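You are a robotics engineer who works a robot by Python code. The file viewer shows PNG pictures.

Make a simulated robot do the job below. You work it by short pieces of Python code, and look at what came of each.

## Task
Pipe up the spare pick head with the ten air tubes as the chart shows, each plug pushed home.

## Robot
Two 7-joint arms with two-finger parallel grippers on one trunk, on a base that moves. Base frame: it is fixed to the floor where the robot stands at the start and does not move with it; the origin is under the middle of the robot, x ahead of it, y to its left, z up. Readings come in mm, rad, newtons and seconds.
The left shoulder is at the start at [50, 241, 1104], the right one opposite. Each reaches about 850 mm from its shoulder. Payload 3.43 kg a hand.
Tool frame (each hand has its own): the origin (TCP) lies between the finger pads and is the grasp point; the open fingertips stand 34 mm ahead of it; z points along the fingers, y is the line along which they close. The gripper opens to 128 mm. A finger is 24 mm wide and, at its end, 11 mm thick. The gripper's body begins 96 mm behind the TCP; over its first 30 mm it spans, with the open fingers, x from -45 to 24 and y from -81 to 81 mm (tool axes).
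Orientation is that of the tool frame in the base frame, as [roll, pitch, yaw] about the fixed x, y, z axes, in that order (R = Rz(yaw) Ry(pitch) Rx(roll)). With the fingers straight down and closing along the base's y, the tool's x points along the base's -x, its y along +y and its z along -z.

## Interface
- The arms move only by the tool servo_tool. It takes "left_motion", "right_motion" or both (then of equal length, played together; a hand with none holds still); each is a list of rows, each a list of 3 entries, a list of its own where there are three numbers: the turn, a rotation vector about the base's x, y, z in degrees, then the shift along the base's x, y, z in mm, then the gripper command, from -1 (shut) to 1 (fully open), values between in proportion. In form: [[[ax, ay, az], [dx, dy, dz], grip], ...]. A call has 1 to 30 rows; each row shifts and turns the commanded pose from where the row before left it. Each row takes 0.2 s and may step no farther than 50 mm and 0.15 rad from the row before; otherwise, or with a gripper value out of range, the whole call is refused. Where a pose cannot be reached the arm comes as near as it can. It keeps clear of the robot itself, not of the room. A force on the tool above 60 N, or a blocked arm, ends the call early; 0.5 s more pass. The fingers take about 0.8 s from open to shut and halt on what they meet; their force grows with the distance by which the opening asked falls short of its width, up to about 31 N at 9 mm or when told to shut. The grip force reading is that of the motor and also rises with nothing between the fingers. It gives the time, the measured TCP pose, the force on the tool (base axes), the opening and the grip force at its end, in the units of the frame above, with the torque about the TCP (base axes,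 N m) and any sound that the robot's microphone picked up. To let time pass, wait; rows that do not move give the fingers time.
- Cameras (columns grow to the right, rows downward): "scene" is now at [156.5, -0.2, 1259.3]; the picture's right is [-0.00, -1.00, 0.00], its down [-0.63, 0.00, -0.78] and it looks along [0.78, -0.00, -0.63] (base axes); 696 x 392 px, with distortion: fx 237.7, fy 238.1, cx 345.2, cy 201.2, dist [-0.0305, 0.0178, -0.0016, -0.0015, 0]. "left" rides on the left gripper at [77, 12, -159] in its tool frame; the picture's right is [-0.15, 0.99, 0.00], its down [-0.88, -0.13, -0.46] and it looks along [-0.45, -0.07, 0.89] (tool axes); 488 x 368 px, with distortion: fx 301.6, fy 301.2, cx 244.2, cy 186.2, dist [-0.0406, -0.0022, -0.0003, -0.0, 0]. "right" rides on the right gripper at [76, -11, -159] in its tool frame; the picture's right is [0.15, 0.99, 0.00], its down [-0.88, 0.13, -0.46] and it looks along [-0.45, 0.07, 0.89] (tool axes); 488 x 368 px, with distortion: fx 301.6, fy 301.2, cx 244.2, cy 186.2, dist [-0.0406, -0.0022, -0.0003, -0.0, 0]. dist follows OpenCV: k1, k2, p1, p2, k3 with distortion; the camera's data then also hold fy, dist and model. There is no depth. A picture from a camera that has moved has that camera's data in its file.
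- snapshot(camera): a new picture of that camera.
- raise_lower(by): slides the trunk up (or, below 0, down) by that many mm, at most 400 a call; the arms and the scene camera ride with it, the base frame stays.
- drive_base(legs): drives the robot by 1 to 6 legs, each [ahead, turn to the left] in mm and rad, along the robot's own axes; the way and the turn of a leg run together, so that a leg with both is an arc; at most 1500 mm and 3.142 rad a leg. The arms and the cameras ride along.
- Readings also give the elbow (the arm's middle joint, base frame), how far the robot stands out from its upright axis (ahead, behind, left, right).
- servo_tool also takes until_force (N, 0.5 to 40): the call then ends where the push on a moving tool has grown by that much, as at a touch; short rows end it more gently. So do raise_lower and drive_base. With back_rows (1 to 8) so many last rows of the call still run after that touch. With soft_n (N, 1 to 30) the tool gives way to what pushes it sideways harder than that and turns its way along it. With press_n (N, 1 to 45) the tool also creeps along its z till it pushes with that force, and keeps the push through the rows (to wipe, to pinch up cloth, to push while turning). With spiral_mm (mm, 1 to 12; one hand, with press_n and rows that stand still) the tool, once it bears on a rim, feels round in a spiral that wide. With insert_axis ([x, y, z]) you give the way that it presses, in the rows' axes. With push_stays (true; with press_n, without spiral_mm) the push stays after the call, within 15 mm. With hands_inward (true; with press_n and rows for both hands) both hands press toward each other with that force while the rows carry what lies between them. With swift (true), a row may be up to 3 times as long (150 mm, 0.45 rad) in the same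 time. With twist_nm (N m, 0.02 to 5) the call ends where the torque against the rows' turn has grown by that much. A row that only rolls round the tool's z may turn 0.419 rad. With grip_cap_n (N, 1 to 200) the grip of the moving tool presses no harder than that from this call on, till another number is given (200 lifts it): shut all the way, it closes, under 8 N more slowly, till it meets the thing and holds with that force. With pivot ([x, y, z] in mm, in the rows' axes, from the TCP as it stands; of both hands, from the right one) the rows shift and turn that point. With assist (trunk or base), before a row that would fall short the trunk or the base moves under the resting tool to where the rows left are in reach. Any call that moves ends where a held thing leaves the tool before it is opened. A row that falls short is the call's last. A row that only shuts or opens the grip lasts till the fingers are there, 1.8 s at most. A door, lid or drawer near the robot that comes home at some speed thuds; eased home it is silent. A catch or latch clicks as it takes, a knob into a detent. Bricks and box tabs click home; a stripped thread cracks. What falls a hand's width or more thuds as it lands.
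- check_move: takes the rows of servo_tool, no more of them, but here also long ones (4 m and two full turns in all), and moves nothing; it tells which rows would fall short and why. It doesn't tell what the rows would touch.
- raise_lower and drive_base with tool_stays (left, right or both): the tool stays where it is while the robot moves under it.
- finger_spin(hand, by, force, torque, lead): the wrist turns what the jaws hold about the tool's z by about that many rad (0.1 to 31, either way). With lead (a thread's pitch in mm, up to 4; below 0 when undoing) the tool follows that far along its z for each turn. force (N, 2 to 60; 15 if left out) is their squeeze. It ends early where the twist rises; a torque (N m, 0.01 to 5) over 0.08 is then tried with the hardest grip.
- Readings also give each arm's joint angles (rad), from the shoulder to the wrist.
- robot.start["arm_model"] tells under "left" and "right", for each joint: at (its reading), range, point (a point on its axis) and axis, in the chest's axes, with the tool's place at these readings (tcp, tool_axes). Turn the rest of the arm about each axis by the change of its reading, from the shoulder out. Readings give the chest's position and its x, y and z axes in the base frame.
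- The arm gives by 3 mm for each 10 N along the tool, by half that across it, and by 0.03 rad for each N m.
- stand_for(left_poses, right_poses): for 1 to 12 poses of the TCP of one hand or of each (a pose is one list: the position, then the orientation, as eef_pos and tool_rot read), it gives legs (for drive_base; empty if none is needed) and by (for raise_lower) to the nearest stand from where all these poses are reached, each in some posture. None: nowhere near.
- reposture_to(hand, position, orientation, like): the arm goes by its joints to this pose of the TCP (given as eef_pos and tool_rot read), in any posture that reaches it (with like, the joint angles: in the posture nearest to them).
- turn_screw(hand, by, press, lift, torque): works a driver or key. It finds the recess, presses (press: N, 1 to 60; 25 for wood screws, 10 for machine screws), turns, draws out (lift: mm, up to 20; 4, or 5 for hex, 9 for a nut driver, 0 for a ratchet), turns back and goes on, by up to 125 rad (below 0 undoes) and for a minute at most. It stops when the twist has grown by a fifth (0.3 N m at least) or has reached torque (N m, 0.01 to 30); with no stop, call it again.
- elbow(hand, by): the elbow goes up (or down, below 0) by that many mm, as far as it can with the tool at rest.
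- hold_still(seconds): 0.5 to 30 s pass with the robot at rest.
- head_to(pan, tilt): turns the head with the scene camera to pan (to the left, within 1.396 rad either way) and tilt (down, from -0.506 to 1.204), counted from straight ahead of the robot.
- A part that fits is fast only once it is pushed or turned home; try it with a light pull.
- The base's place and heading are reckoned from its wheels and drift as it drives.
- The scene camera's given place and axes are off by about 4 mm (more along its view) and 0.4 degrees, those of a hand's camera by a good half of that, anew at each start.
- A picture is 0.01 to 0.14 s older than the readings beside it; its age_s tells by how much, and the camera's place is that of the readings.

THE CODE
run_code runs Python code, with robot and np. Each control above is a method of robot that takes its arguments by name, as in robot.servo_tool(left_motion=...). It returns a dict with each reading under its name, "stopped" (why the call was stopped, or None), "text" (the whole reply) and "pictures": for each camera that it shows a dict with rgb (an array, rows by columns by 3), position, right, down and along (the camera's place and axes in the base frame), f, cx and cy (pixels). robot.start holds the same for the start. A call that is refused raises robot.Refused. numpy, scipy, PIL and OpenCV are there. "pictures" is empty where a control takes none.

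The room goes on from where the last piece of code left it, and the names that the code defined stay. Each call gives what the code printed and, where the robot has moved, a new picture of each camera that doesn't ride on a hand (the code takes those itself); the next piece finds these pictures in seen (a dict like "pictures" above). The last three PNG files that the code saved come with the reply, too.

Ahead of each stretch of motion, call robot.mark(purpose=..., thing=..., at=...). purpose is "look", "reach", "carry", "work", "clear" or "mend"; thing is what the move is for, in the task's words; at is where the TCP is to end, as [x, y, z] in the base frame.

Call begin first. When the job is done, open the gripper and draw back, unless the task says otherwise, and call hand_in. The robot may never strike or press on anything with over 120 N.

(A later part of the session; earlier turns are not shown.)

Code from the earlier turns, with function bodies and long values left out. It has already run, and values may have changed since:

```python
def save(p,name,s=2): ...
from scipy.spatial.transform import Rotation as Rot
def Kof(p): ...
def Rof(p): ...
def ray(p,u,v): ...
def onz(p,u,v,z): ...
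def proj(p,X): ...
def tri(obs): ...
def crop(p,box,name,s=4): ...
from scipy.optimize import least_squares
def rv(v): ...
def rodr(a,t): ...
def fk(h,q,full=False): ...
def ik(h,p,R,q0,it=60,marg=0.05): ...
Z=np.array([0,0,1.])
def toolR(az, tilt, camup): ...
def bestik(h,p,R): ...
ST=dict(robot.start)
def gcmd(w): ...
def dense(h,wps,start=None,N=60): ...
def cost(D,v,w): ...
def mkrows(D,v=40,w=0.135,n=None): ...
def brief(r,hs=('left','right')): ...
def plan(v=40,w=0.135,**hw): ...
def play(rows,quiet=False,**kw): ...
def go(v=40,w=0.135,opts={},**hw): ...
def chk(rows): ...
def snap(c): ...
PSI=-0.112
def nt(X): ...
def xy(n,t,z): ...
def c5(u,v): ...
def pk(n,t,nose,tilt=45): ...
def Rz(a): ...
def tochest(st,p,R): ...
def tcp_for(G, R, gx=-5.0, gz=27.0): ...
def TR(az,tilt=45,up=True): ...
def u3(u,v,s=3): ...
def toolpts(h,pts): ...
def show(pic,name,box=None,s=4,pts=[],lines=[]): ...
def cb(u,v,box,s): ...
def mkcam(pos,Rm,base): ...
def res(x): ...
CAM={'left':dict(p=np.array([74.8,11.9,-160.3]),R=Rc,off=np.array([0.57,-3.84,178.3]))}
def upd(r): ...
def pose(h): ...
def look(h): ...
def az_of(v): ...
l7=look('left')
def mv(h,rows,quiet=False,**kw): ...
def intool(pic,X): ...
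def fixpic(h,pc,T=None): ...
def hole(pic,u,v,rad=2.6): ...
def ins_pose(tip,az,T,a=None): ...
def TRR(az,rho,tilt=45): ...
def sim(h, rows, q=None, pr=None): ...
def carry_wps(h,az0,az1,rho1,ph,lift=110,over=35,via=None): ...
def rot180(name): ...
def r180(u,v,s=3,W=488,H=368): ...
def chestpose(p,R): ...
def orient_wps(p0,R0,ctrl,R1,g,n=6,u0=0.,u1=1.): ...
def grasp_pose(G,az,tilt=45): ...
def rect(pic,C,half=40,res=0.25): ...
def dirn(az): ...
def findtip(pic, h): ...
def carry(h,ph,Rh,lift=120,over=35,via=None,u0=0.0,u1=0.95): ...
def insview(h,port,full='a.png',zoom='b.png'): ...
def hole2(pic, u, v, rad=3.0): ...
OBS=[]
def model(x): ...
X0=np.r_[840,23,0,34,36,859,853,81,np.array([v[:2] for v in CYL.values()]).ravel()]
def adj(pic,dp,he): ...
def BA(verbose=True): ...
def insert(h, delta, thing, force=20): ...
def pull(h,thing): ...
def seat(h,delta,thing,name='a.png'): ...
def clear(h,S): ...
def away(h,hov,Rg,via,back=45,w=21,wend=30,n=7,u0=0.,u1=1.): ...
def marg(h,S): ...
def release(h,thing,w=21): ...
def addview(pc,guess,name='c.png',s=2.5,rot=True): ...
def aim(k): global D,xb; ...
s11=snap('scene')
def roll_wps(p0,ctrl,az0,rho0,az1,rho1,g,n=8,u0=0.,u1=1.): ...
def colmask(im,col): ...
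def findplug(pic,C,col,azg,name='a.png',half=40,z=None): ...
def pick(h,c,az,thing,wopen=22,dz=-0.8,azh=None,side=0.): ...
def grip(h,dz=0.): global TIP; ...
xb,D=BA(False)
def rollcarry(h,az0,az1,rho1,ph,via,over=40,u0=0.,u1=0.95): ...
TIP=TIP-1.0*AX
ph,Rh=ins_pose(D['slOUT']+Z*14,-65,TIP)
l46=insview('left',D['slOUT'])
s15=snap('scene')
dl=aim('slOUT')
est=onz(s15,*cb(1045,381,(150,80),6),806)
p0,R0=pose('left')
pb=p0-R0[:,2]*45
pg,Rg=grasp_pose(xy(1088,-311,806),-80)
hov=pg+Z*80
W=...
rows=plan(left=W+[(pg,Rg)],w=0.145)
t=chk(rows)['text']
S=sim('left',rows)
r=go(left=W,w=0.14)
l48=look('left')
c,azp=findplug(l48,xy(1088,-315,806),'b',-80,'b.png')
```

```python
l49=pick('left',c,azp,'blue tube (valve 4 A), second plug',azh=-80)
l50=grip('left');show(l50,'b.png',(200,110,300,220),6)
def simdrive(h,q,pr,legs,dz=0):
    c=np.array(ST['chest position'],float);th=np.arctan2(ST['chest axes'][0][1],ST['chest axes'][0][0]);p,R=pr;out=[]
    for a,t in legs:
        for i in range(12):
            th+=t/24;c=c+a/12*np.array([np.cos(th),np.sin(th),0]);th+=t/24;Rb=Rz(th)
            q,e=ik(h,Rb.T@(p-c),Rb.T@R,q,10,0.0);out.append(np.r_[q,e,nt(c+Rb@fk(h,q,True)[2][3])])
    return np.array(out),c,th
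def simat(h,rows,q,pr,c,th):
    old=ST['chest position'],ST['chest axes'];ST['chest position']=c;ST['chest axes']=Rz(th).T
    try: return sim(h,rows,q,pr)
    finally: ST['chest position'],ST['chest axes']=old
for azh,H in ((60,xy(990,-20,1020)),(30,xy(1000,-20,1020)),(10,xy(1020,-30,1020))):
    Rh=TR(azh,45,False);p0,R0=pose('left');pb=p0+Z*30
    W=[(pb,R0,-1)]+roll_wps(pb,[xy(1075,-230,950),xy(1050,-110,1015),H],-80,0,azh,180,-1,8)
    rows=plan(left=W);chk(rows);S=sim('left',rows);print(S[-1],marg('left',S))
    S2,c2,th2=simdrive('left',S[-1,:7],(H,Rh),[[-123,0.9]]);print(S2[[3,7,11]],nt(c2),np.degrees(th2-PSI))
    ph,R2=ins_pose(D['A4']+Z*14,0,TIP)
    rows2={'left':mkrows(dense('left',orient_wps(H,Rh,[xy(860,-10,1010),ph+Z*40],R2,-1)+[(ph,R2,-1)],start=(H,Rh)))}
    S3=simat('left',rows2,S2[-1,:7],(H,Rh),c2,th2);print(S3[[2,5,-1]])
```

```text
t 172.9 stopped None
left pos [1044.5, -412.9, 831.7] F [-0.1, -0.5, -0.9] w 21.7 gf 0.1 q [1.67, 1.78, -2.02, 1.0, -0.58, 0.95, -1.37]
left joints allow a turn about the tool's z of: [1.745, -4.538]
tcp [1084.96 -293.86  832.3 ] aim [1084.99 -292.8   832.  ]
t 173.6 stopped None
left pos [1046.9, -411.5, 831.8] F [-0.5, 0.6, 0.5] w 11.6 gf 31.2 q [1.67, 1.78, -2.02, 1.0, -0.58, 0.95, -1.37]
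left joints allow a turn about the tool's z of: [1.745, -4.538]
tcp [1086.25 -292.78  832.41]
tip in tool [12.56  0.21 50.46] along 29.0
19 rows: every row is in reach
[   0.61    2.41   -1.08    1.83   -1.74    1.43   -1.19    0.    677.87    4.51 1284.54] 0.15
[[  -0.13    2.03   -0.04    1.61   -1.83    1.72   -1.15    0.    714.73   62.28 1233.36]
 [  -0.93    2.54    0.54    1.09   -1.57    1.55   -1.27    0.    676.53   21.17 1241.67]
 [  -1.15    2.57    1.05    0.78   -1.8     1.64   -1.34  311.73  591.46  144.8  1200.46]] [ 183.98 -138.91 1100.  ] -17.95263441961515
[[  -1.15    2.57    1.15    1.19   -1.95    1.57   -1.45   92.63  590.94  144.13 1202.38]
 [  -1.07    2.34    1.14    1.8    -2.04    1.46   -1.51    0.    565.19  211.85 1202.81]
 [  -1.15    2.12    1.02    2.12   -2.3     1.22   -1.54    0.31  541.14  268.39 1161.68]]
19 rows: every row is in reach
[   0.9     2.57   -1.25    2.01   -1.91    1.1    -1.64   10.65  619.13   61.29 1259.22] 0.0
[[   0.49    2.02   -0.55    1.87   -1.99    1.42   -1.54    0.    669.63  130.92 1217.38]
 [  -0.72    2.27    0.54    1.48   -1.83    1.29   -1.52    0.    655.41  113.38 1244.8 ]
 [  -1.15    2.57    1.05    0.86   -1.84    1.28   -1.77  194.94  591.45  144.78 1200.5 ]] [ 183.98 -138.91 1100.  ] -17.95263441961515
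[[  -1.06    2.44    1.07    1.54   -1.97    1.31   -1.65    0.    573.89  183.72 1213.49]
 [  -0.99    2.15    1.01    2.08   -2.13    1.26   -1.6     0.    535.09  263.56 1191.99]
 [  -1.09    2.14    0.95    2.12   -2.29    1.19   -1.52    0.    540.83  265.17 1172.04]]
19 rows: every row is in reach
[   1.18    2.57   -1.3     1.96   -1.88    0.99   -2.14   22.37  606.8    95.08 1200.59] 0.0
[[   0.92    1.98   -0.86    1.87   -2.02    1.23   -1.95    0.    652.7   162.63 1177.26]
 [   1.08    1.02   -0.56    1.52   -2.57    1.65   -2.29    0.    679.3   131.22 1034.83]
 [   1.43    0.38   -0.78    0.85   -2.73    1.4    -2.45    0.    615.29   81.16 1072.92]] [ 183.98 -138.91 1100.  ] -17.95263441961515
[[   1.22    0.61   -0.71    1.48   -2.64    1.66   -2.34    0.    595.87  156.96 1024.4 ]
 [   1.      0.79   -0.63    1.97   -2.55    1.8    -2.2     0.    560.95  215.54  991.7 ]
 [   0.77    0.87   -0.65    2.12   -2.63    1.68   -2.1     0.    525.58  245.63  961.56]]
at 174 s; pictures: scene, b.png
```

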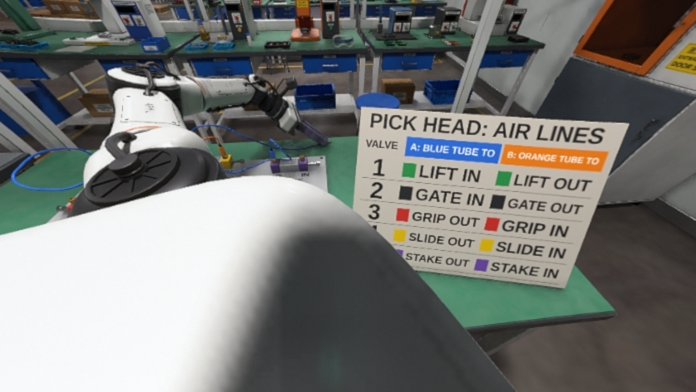

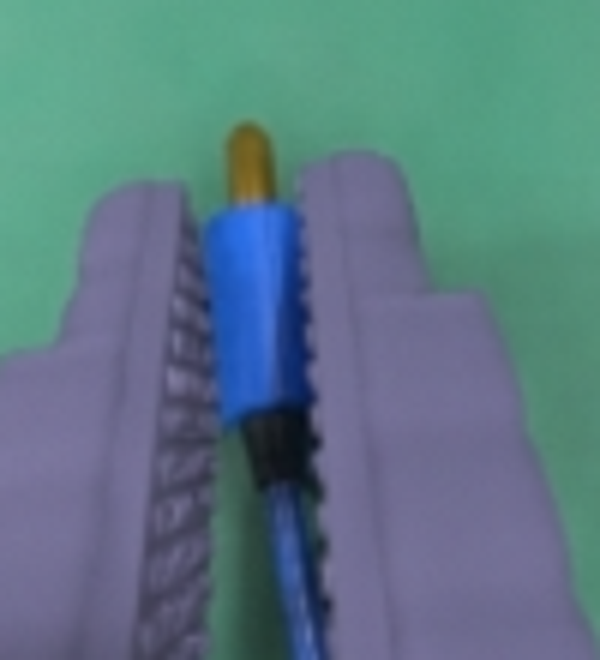

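```python
def emulate(h,W,legs,after=[],k=8):
    # poses seen from the moving base, given to check_move as rows from the present stand
    c0=np.array(ST['chest position'],float);th0=np.arctan2(ST['chest axes'][0][1],ST['chest axes'][0][0]);c=c0.copy();th=th0
    seq=[(np.array(w[0]),w[1]) for w in W];H,Rh=seq[-1]
    rel=lambda p,R:(c0+Rz(th0-th)@(p-c),Rz(th0-th)@R)
    for a,t in legs:
        for i in range(k):
            th+=t/k/2;c=c+a/k*np.array([np.cos(th),np.sin(th),0]);th+=t/k/2;seq.append(rel(H,Rh))
    for w in after: seq.append(rel(np.array(w[0]),w[1]))
    p,R=pose(h);rows=[]
    for p1,R1 in seq:
        rows.append([list(map(float,np.degrees(Rot.from_matrix(R1@R.T).as_rotvec()))),list(map(float,p1-p)),-1]);p,R=p1,R1
    print(len(W),len(rows),robot.check_move(**{h+'_motion':rows})['text'][:400])
for azh,H in ((20,xy(1000,-30,1010)),(10,xy(1010,-40,1010)),(0,xy(1010,-50,1010)),(-10,xy(1010,-60,1010))):
    Rh=TR(azh,45,False);p0,R0=pose('left');pb=p0+Z*30
    W=[(pb,R0,-1)]+roll_wps(pb,[xy(1080,-230,950),xy(1060,-120,1005),H],-80,0,azh,180,-1,8)
    ph,R2=ins_pose(D['A4']+Z*14,0,TIP)
    emulate('left',W,[[-123,0.9]],orient_wps(H,Rh,[xy(860,-10,1010),ph+Z*40],R2,-1,4)+[(ph-Z*30,R2,-1)])
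    S=sim('left',plan(left=W));S2,c2,th2=simdrive('left',S[-1,:7],(H,Rh),[[-123,0.9]]);print(S[-1],'\n',S2[-1])
```

```text
9 22 every row is in reach
[   1.07    2.57   -1.3     2.05   -1.96    1.05   -1.82   25.79  611.18   83.31 1225.29] 
 [   1.39    0.34   -0.76    0.9    -2.86    1.53   -2.27    0.    614.03   69.4  1061.1 ]
9 22 every row is in reach
[   1.18    2.57   -1.32    2.02   -1.93    0.99   -2.07   28.12  606.67   95.64 1199.14] 
 [   1.41    0.4    -0.83    0.92   -2.7     1.42   -2.39    0.    614.37   87.66 1065.65]
9 22 every row is in reach
[   1.34    2.57   -1.33    2.     -1.86    0.98   -2.36   36.81  602.33  107.38 1162.69] 
 [   1.44    0.49   -0.97    0.98   -2.47    1.32   -2.49    0.    613.01  114.7  1075.27]
9 22 every row is in reach
[   1.47    2.57   -1.33    1.96   -1.76    1.     -2.65   35.4   600.2   113.07 1130.93] 
 [   1.49    0.56   -1.09    0.99   -2.26    1.2    -2.63    0.    610.68  133.79 1087.28]
at 174 s; pictures: scene
```

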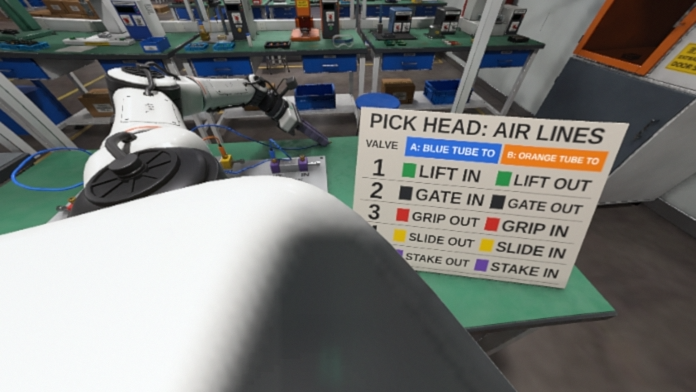

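```python
H=xy(1020,-65,1010);Rh=TR(0,45,False)
W=[(pb,R0,-1)]+roll_wps(pb,[xy(1080,-230,950),xy(1060,-130,1005),H],-80,0,0,180,-1,8)
rows=plan(left=W);t=chk(rows)['text'];assert 'every row' in t
robot.mark(purpose='carry',thing='blue tube plug to valve 4 A',at=[float(x) for x in ph])
r=play(rows);print(nt(r['left_elbow']))
l51=look('left');show(l51,'a.png',None,2);rot180('a.png')
```

```text
20 rows: every row is in reach
t 178.1 stopped None
left pos [1005.2, -177.9, 1009.2] F [-0.3, -0.1, -0.2] w 11.5 gf 31.1 q [1.29, 2.56, -1.31, 1.99, -1.88, 0.98, -2.29]
left joints allow a turn about the tool's z of: [0.698, -6.109]
[ 603.45  103.19 1172.3 ]
at 178 s; pictures: scene, a.png
```

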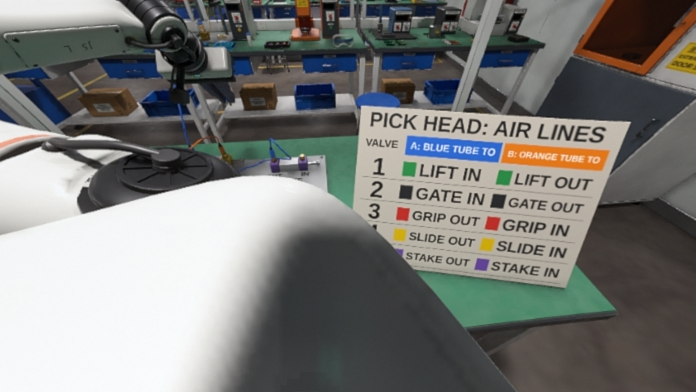

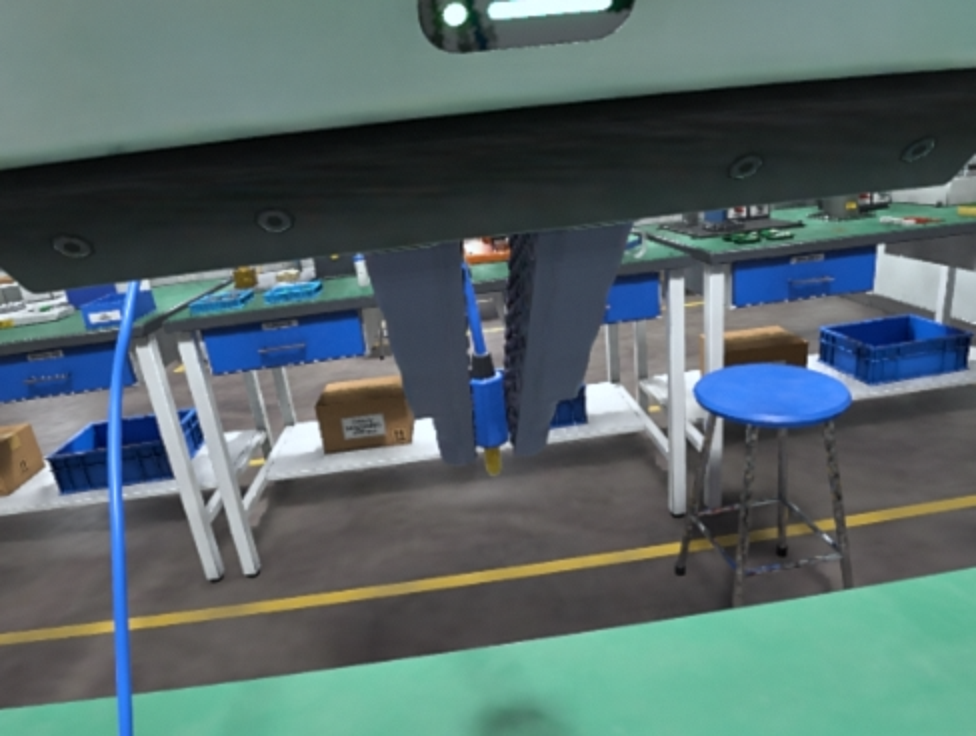

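```python
r=upd(robot.drive_base(legs=[[-123,0.9]],tool_stays='left'));brief(r)
print(r['robot x, y, heading'],nt(r['chest position']),nt(r['left_eef_pos']),nt(r['left_elbow']),r['stands out'])
r=upd(robot.head_to(pan=0.55,tilt=0.8))
s16=snap('scene');show(s16,'a.png',None,2)
```

```text
t 186.2 stopped None
left pos [1008.0, -191.0, 1009.4] F [-0.1, -0.5, 0.3] w 11.5 gf 30.9 q [1.48, 0.44, -1.02, 0.88, -2.46, 1.27, -2.48]
right pos [275.9, -540.5, 950.4] F [0.2, 0.2, -0.4] w 35.4 gf 0.1 q [1.77, 1.46, -1.38, 2.49, -1.24, 1.78, -2.08]

[167.6, -158.8, -0.437] [ 185.15 -139.48 1102.2 ] [1023.03  -77.14 1009.4 ] [ 619.     92.86 1086.6 ] [807.0, 280.0, 427.0, 609.0]
at 188 s; pictures: scene, a.png
```

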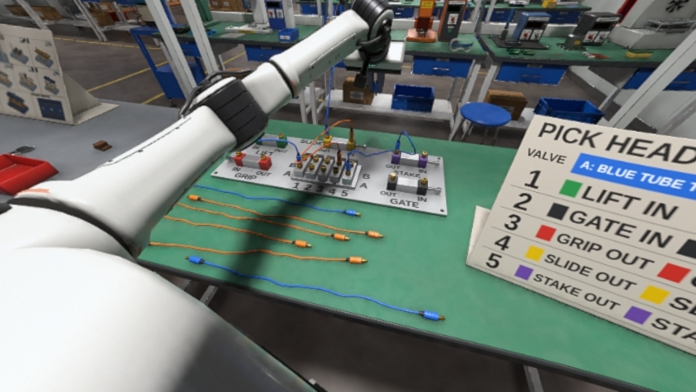

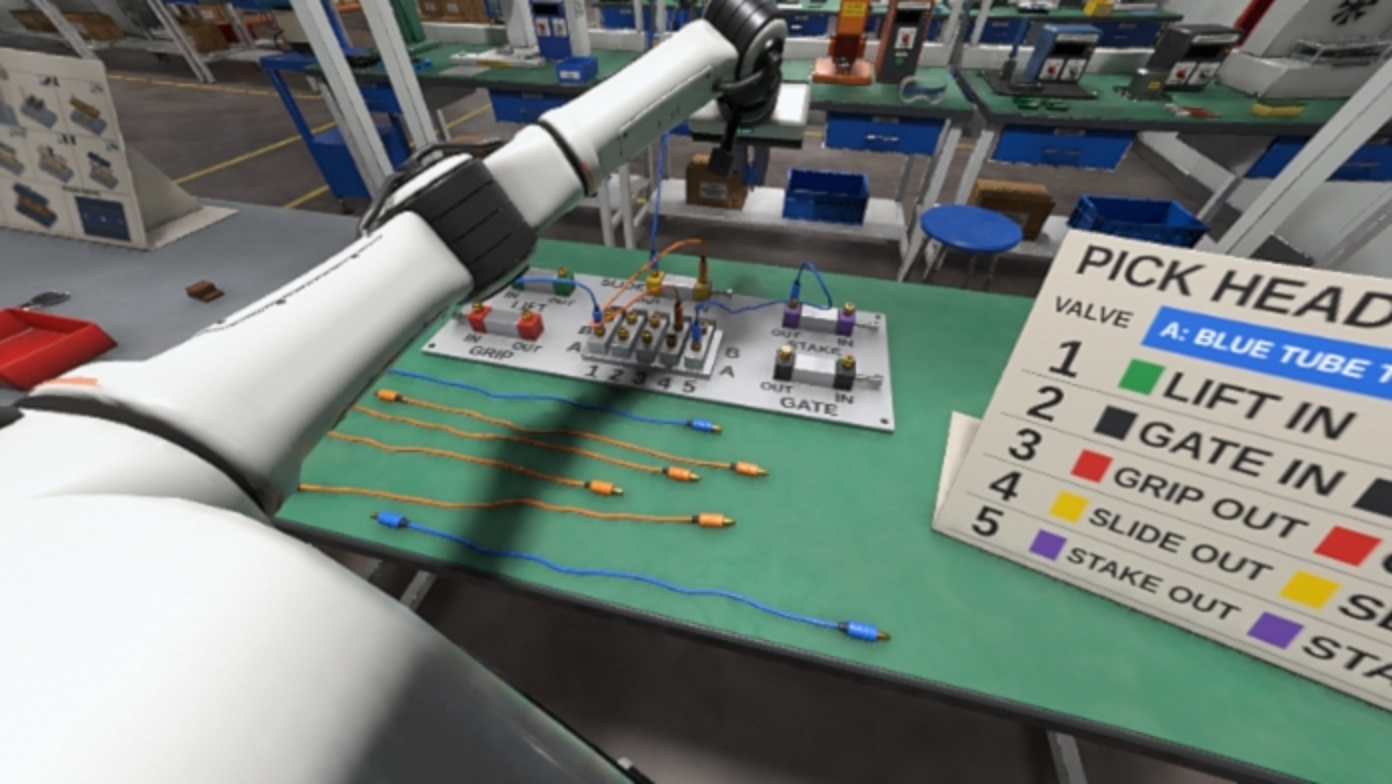

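```python
show(s16,'c.png',(200,100,460,230),5,pts=[D[k] for k in ('gaIN','gaOUT','stIN','grIN','grOUT','liOUT','A2','A3','B5')])
p0,R0=pose('left')
ph,R2=ins_pose(D['A4']+Z*32,0,TIP)
W=orient_wps(p0,R0,[xy(900,-20,1015),xy(805,-9,990)],R2,-1,4)+[(ph,R2,-1)]
rows=plan(left=W,v=35);t=chk(rows)['text'];S=sim('left',rows);print(S[-1],marg('left',S))
```

```text
10 rows: every row is in reach
[   1.06    1.04   -0.97    2.14   -2.46    1.59   -1.92    0.    539.6   268.91 1029.09] 0.34
at 188 s; pictures: scene, c.png
```

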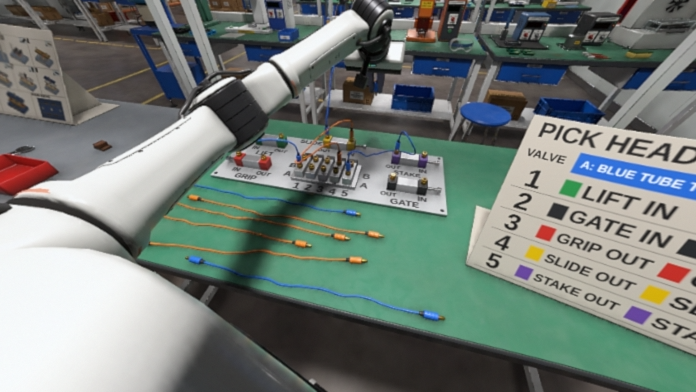

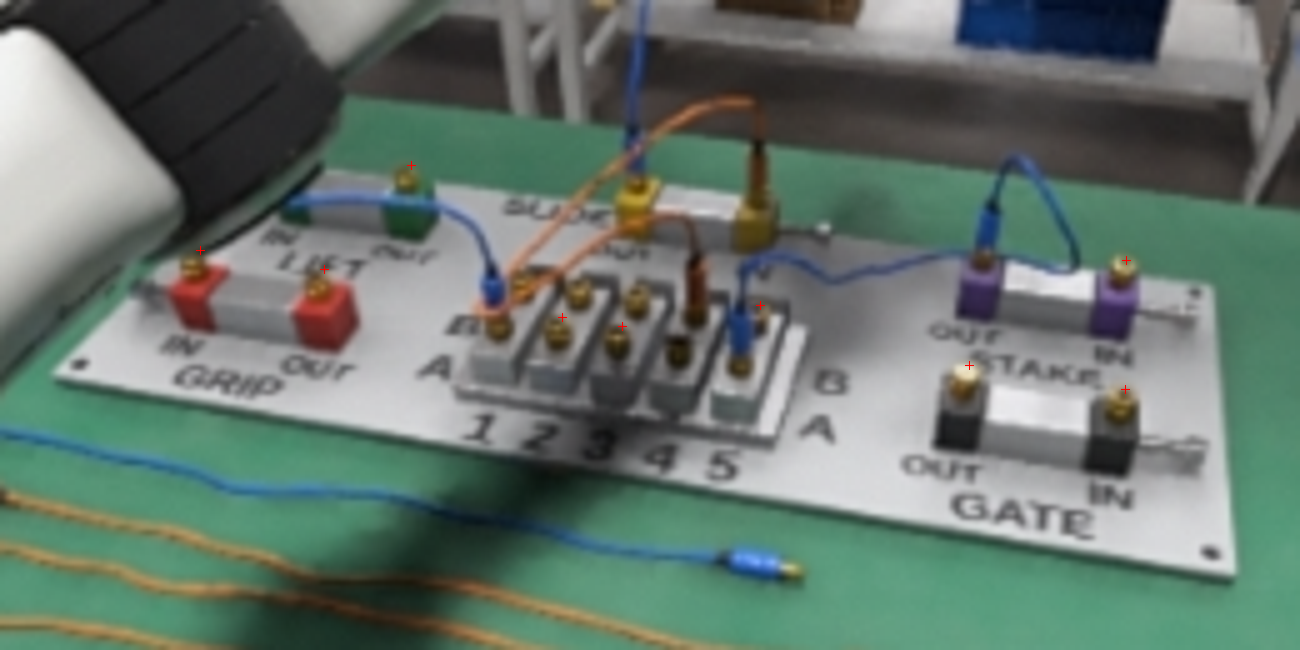

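```python
r=play(rows)
l52=insview('left',D['A4'])
s17=snap('scene');show(s17,'c.png',(200,60,460,230),5)
```

```text
t 190.1 stopped None
left pos [786.7, -96.6, 934.7] F [-0.5, 1.2, 0.2] w 11.5 gf 30.8 q [1.07, 1.04, -0.99, 2.15, -2.46, 1.59, -1.91]
left joints allow a turn about the tool's z of: [1.222, -5.411]
dis [ 1.99 -0.75 -1.14] tip [820.35  -8.04 888.75] port [821.72  -8.77 858.23]
at 191 s; pictures: scene, a.png, b.png, c.png
```

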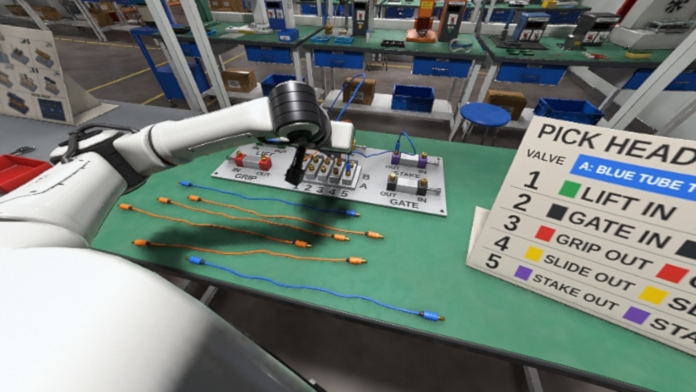

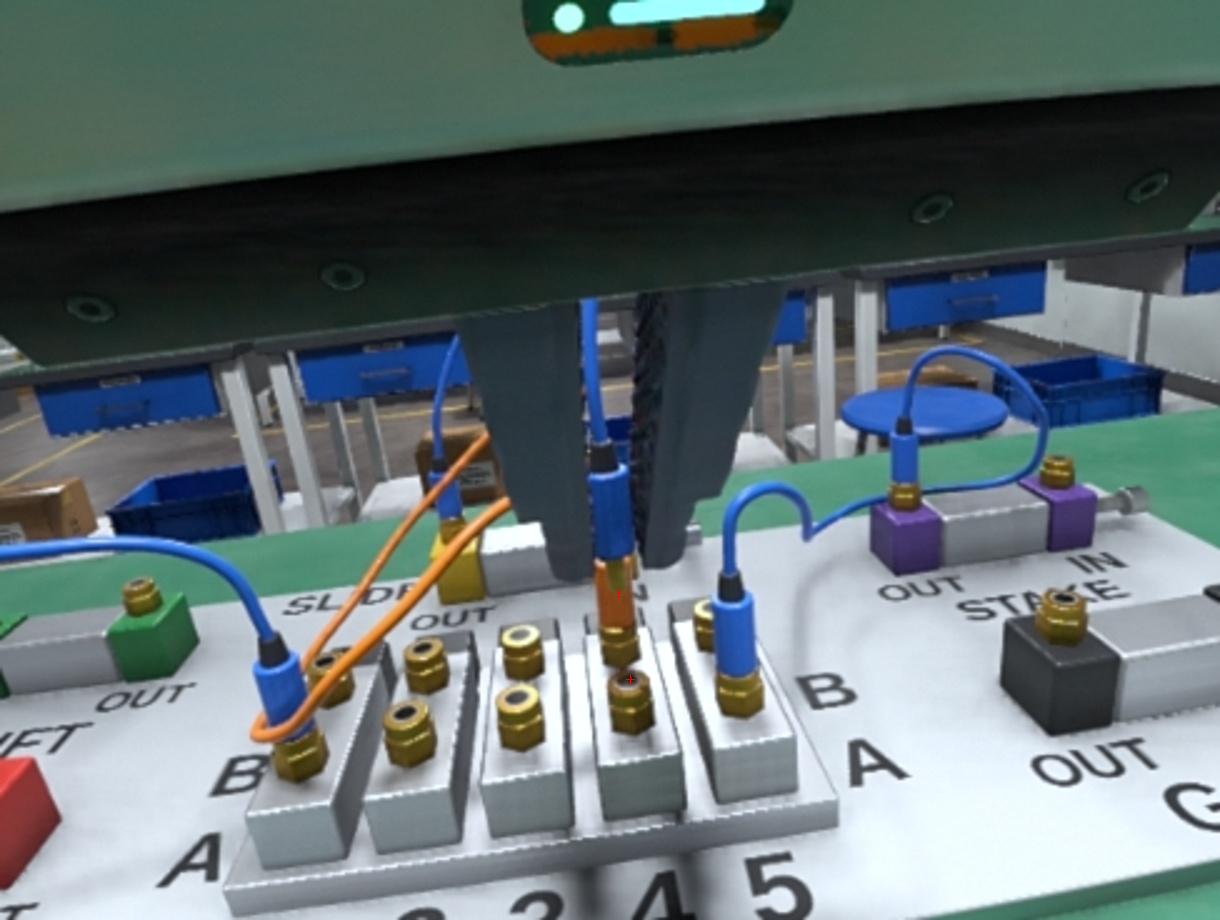

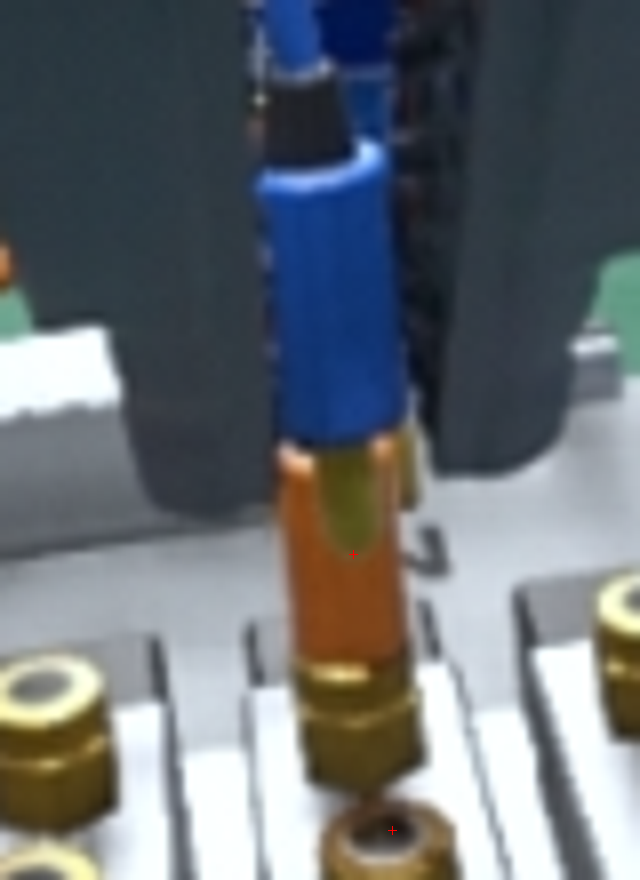

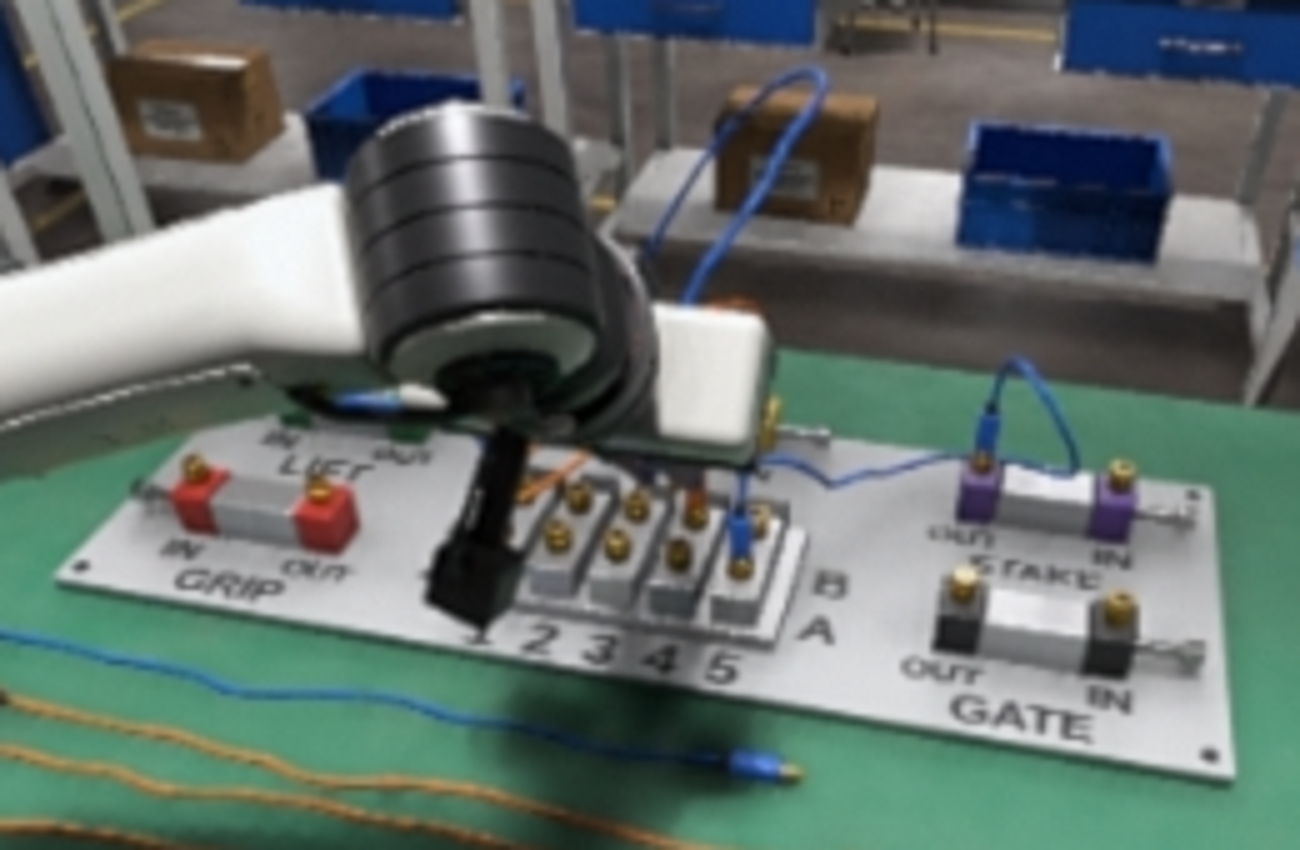

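```python
STN=[0]*len(OBS);CUR=1
def shiftD(D0,s):
    c=xy(840,25,0);R=Rz(s[2]);return {k:c+R@(v-c)+xy(s[0],s[1],0) for k,v in D0.items()}
XPREV=None
def BA(verbose=True):
    global XPREV
    while len(STN)<len(OBS): STN.append(CUR)
    N=len(OBS);NS=4;o=24+3*NS
    def Ds(x):
        D0=model(x);return [D0]+[shiftD(D0,x[24+3*i:27+3*i]) for i in range(NS)]
    c0=mkcam(CAM['left']['p'],CAM['left']['R'],l7);f0=proj(c0,[0,0,34.])[0]
    def res(x):
        DD=Ds(x);he=x[18:24];out=[(x[:18]-X0)/np.r_[50,50,.1,5,5,10,10,5,[50]*10],he/np.r_[1,.4,1,.003,.003,.003],x[24:o]/np.tile([6,6,.015],NS)]
        c=mkcam(CAM['left']['p']+he[:3],rv(he[3:])@CAM['left']['R'],l7);out.append((proj(c,[0,0,34.])[0]-f0)/[.4,1.])
        for i,(pc,ob) in enumerate(OBS):
            dp=x[o+6*i:o+6+6*i];out.append(dp/np.r_[.8,.8,.8,.003,.003,.003])
            out.append((proj(adj(pc,dp,he if pc.get('hand','left')=='left' else np.zeros(6)),[DD[STN[i]][k] for k in ob])-np.array(list(ob.values()))).ravel()/.35)
        return np.concatenate(out)
    x0=np.r_[X0,np.zeros(6+3*NS+6*N)]
    if XPREV is not None: m=min(len(XPREV),len(x0));x0[:m]=XPREV[:m]
    so=least_squares(res,x0,x_scale=np.r_[[1,1,.003],np.ones(15),[1,1,1,.003,.003,.003],np.tile([1,1,.003],NS),np.tile([1,1,1,.003,.003,.003],N)],loss='soft_l1',f_scale=2.,max_nfev=15)
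    XPREV=so.x;print('stand shift',so.x[21+3*CUR:24+3*CUR]*[1,1,57.3]);return so.x,Ds(so.x)[CUR]
addview(l52,dict(A4=(628,679),A3=(518,695),A2=(406,712),B3=(520,634),B2=(423,648),gaOUT=(1063,597),liOUT=(138,582)))
dl=aim('A4')
assert np.linalg.norm(dl[:2])<6
l53=seat('left',dl,'blue plug in valve 4 A')
s18=snap('scene');show(s18,'b.png',(200,60,460,230),5)
```

```text
stand shift [ 0.38  0.59 -0.01]
grid [840.44  24.95  -0.02  33.95  36.04 858.42 854.52  80.24] view [-0.01 -0.01 -0.07] [ 0.08 -0.05  0.  ] px [0.96 0.22 0.13 0.18 0.08 0.08 0.02] hole - tip [  2.21  -0.18 -29.7 ]
F [-0.1, -0.3, -1.0] None
t 196.5 stopped stopped in row 2 (left hand): it sank and bears again, or is held from two sides; the commanded pose is now the measured one
left pos [788.7, -97.4, 885.3] F [-1.2, 1.4, 1.8] w 11.5 gf 30.9 q [0.94, 1.06, -1.07, 2.16, -2.69, 1.47, -1.8]
left joints allow a turn about the tool's z of: [1.396, -5.061] | the left tool went since the first touch: [-2.0, 0.4, -8.0] | heard: snap | stopped in row 2 (left hand): it sank and bears again, or is held from two sides; the commanded pose is now the measured one
tip [825.57  -8.08 842.37] tilt [-0.77 -4.36  0.21]
pull F [-2.4, -0.2, -7.2] rose 0.4 None []
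at 197 s; pictures: scene, c.png, a.png, b.png
```

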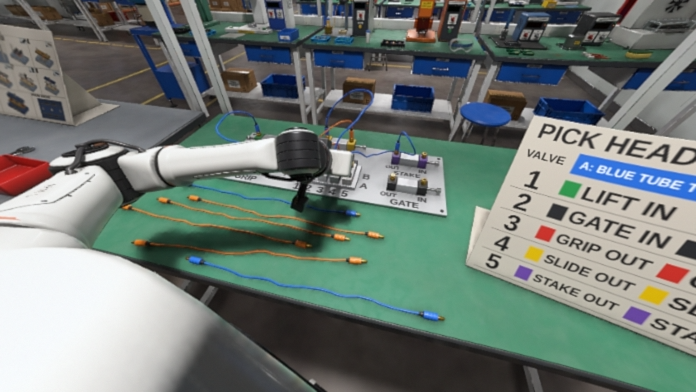

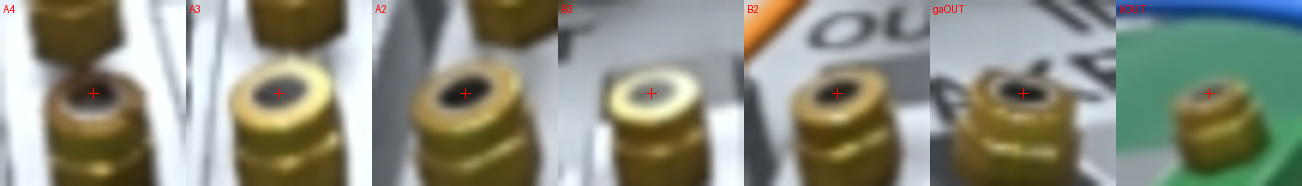

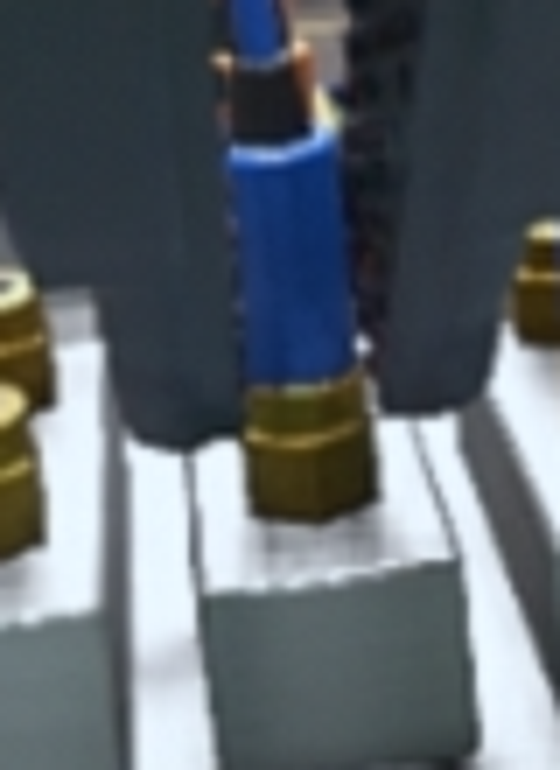

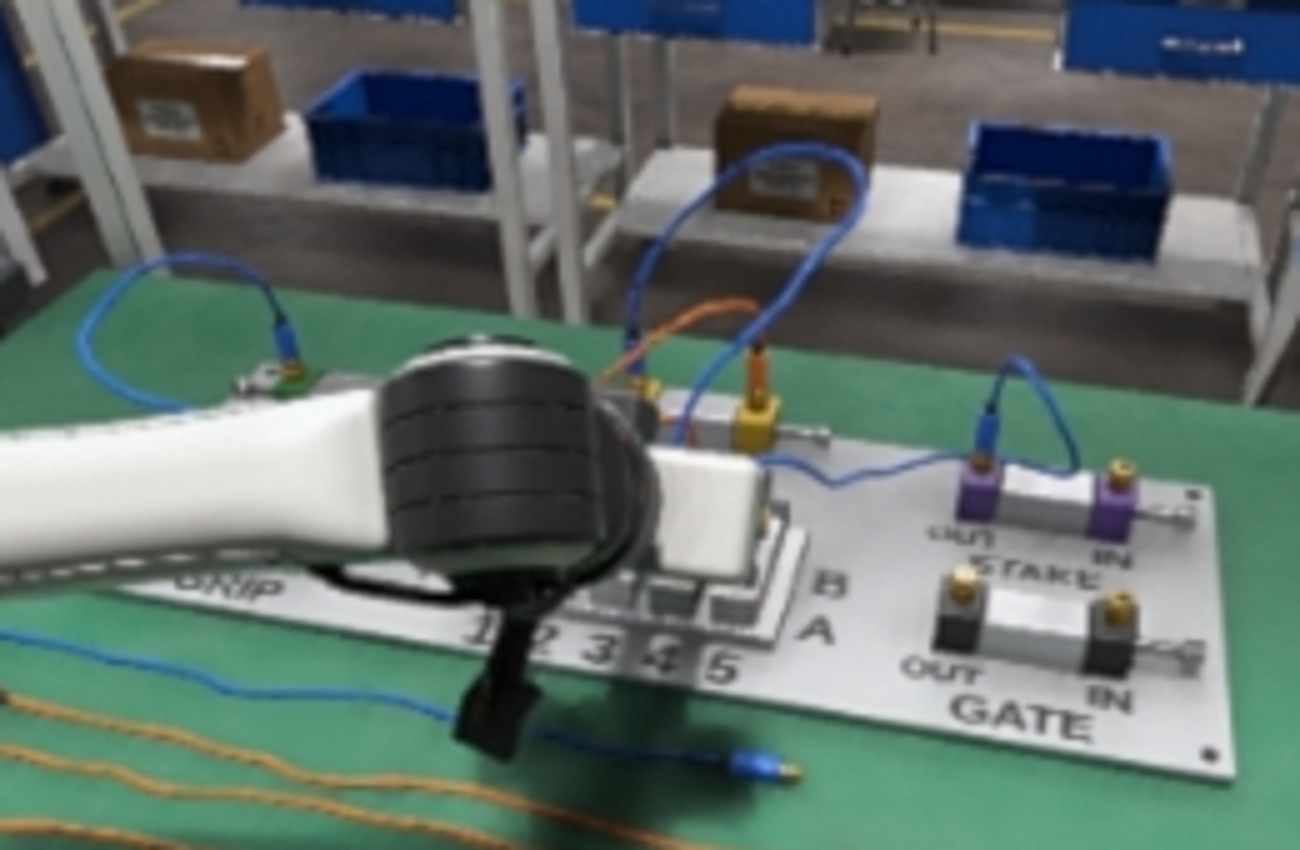

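```python
bias=np.mean([D[k]-onz(s16,*cb(*a,(200,100),5),D[k][2]) for k,a in dict(gaOUT=(965,374),gaIN=(1121,398),grOUT=(318,282),grIN=(195,262),A3=(617,337)).items()],0);print(nt(bias))
NP={}
for k,(pc,a) in dict(N1r=(s16,(703,425)),N2r=(s16,(747,468)),N3r=(s16,(679,474)),N4r=(s16,(602,487)),N5r=(s16,(712,520)),N6r=(s16,(863,631)),N6l=(s16,(391,519)),N2l=(s16,(388,395)),N1l=(s17,(372,367)),N3l=(s17,(331,401)),N4l=(s17,(252,413)),N5l=(s17,(282,486))).items():
    NP[k]=onz(pc,*u3(*a,2),806)+bias;print(k,nt(NP[k]))
p0,R0=pose('left');pb=p0-R0[:,2]*50
pg,Rg=grasp_pose(NP['N2r'],-90);hov=pg+Z*80
W=[(pb,R0,gcmd(19))]+roll_wps(pb,[xy(715,-60,950),hov],0,180,-90,0,gcmd(48),6)
ph,Rh=ins_pose(D['B5']+Z*14,72,TIP)
W2=[(pg,Rg),(pg+Z*30,Rg)]+roll_wps(pg+Z*30,[xy(740,-130,950),xy(835,-85,975),ph+Z*35],-90,0,72,180,-1,6)+[(ph,Rh)]
rows=plan(left=W+W2,v=60,w=0.2);chk(rows);S=sim('left',plan(left=W+W2));print(S[::4],marg('left',S),clear('left',S))
```

```text
[10.05  0.69  0.  ]
N1r [727.56 -71.   806.  ]
N2r [ 674.17 -133.55  806.  ]
N3r [649.01 -59.48 806.  ]
N4r [613.12  19.55 806.  ]
N5r [ 599.4  -107.17  806.  ]
N6r [ 518.62 -259.97  806.  ]
N6l [525.05 222.74 806.  ]
N2l [687.05 347.01 806.  ]
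N1l [732.81 408.21 806.  ]
N3l [661.92 415.52 806.  ]
N4l [620.68 498.63 806.  ]
N5l [534.99 370.79 806.  ]
28 rows: every row is in reach
[[   0.96    1.08   -1.05    2.23   -2.64    1.53   -1.8     0.    526.69  280.16 1018.32]
 [   0.93    1.18   -0.84    2.34   -2.34    1.43   -1.5     0.    508.97  302.67 1034.86]
 [   0.84    1.27   -0.7     2.32   -2.07    1.19   -1.16    0.    488.69  320.94 1043.68]
 [   0.76    1.27   -0.63    2.23   -1.76    1.05   -0.92    0.    483.46  323.76 1040.24]
 [   0.77    1.16   -0.65    2.09   -1.52    1.12   -0.68    0.    501.4   302.72 1016.  ]
 [   0.62    1.07   -0.73    1.94   -1.5     1.02   -0.68    0.    496.55  290.39  980.84]
 [   0.8     1.07   -0.76    2.21   -2.01    1.11   -0.32    0.    515.95  283.13 1000.78]
 [   1.1     0.8    -0.97    2.2    -2.42    1.65   -0.27    0.    576.32  205.17 1009.29]
 [   1.36    0.55   -1.21    1.84   -2.51    2.     -0.52    0.    613.47  123.87 1052.22]
 [   1.63    0.34   -1.55    1.19   -2.21    2.01   -0.85    9.06  620.77   55.31 1121.9 ]] 0.0 145
at 197 s; pictures: scene
```

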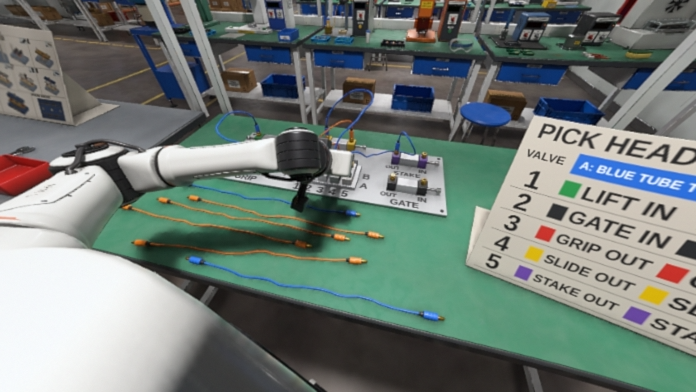

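```python
release('left','blue plug in valve 4 A',19)
robot.mark(purpose='reach',thing='orange tube (valve 5 B), first plug',at=[float(x) for x in pg])
r=go(left=W,w=0.14)
l54=look('left');print(l54['dis'],nt(l54['tool'][0]),nt(r['left_elbow']))
show(l54,'a.png',None,2)
c,azp=findplug(l54,NP['N2r'],'o',-90,'b.png')
s19=snap('scene');show(s19,'c.png',(200,60,460,230),5)
```

```text
t 203.1 stopped None
left pos [656.2, -192.8, 915.7] F [0.1, 0.4, -0.2] w 47.7 gf 0.0 q [0.77, 1.07, -0.65, 2.0, -1.44, 1.2, -0.54]
left joints allow a turn about the tool's z of: [2.443, -3.491]
[-0.1  -1.87  1.11] [ 673.69 -119.19  916.26] [510.91 287.1  999.7 ]
plug [ 668.28 -139.65  806.  ] az -91.2 (collar -90.6) size 27.6 x 13.7
at 203 s; pictures: scene, a.png, b.png, c.png
```

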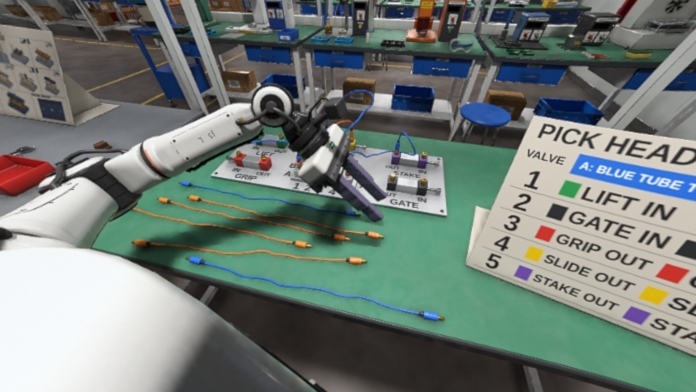

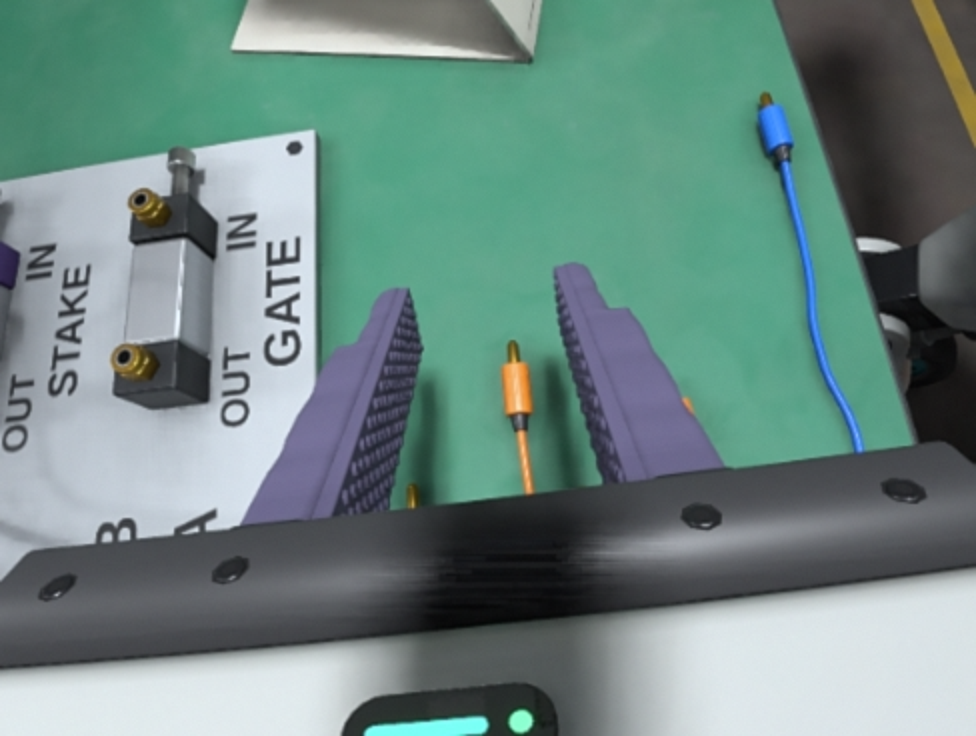

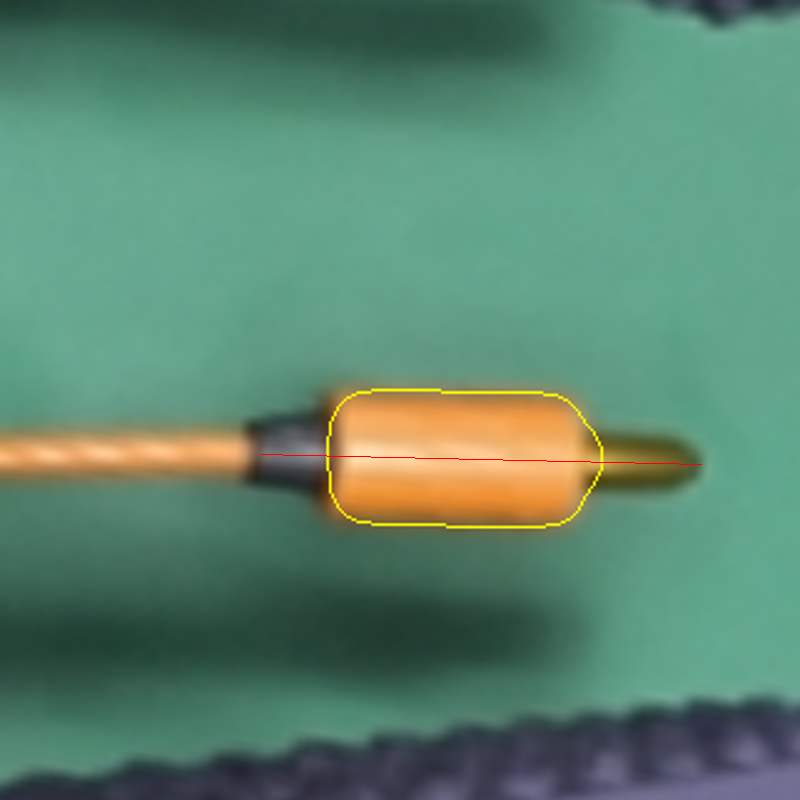

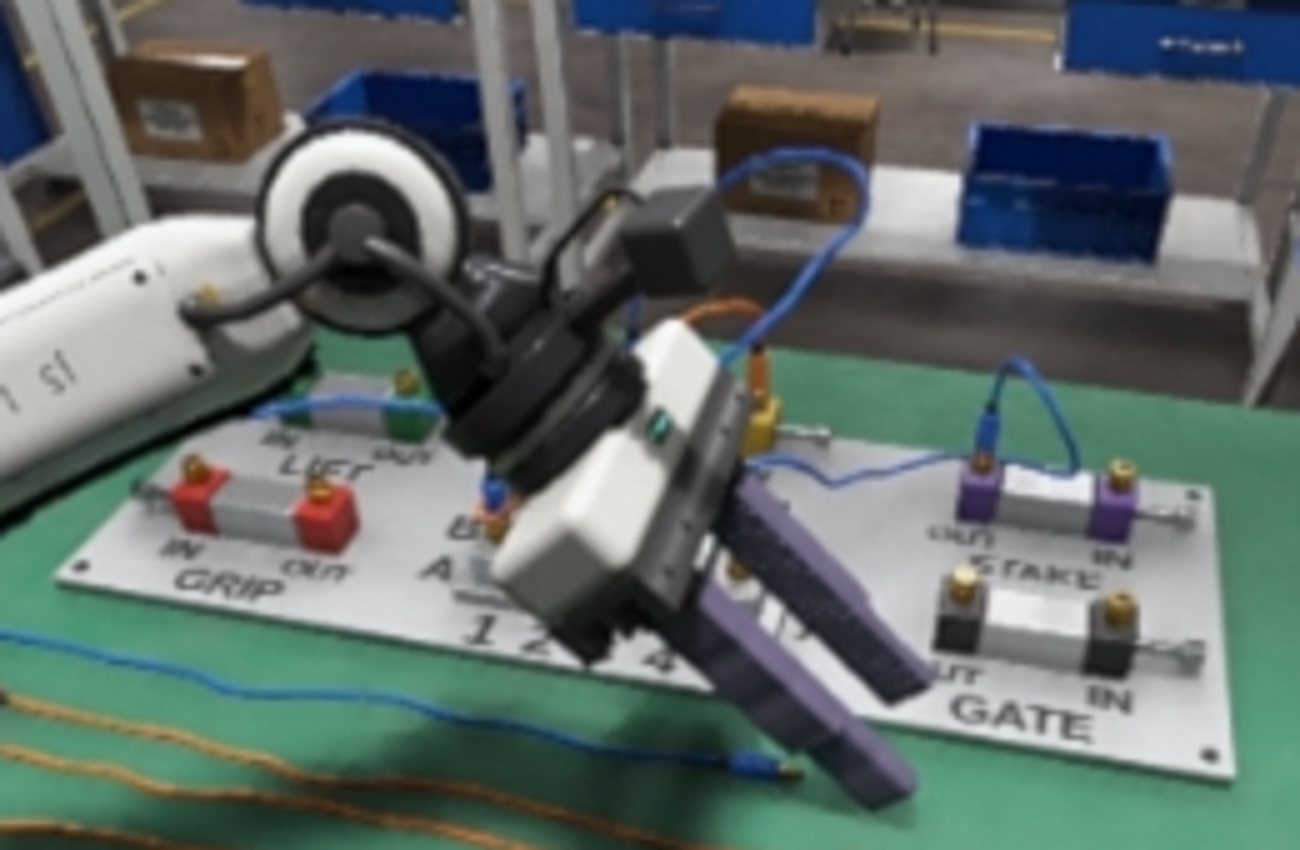

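```python
addview(l54,dict(gaIN=(140,200),gaOUT=(123,354)),rot=False,s=2)
l55=pick('left',c,azp,'orange tube (valve 5 B), first plug')
l56=grip('left');show(l56,'b.png',(200,110,300,220),6)
for az1 in (72,80):
    ph,Rh=ins_pose(D['B5']+Z*14,az1,TIP)
    W=rollcarry('left',azp,az1,180,ph,[xy(730,-135,935),xy(825,-105,970)],over=40,u1=0.8)
    rows=plan(left=W+[(ph-Z*28,Rh)]);chk(rows);S=sim('left',rows);print(S[-1],marg('left',S),clear('left',S))
```

```text
t 204.7 stopped None
left pos [651.3, -193.0, 831.7] F [-0.7, 0.1, 1.0] w 21.9 gf 0.1 q [0.59, 1.05, -0.7, 1.95, -1.52, 1.04, -0.69]
left joints allow a turn about the tool's z of: [2.269, -3.665]
tcp [ 668.79 -119.33  831.8 ] aim [ 668.71 -119.3   832.  ]
t 205.4 stopped None
left pos [651.2, -193.0, 831.7] F [-0.5, 0.4, 1.1] w 11.2 gf 30.9 q [0.59, 1.05, -0.7, 1.95, -1.52, 1.04, -0.69]
left joints allow a turn about the tool's z of: [2.269, -3.665]
tcp [ 668.72 -119.34  831.8 ]
tip in tool [11.57 -0.1  49.47] along 27.6
22 rows: every row is in reach
[   1.59    0.17   -1.83    0.83   -2.01    1.88   -0.96    0.    614.07    5.94 1104.12] 0.0 129
22 rows: every row is in reach
[   1.57    0.03   -1.91    0.52   -1.92    1.87   -1.      0.    601.82  -35.45 1097.58] 0.0 121
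at 205 s; pictures: scene, c.png, b.png
```

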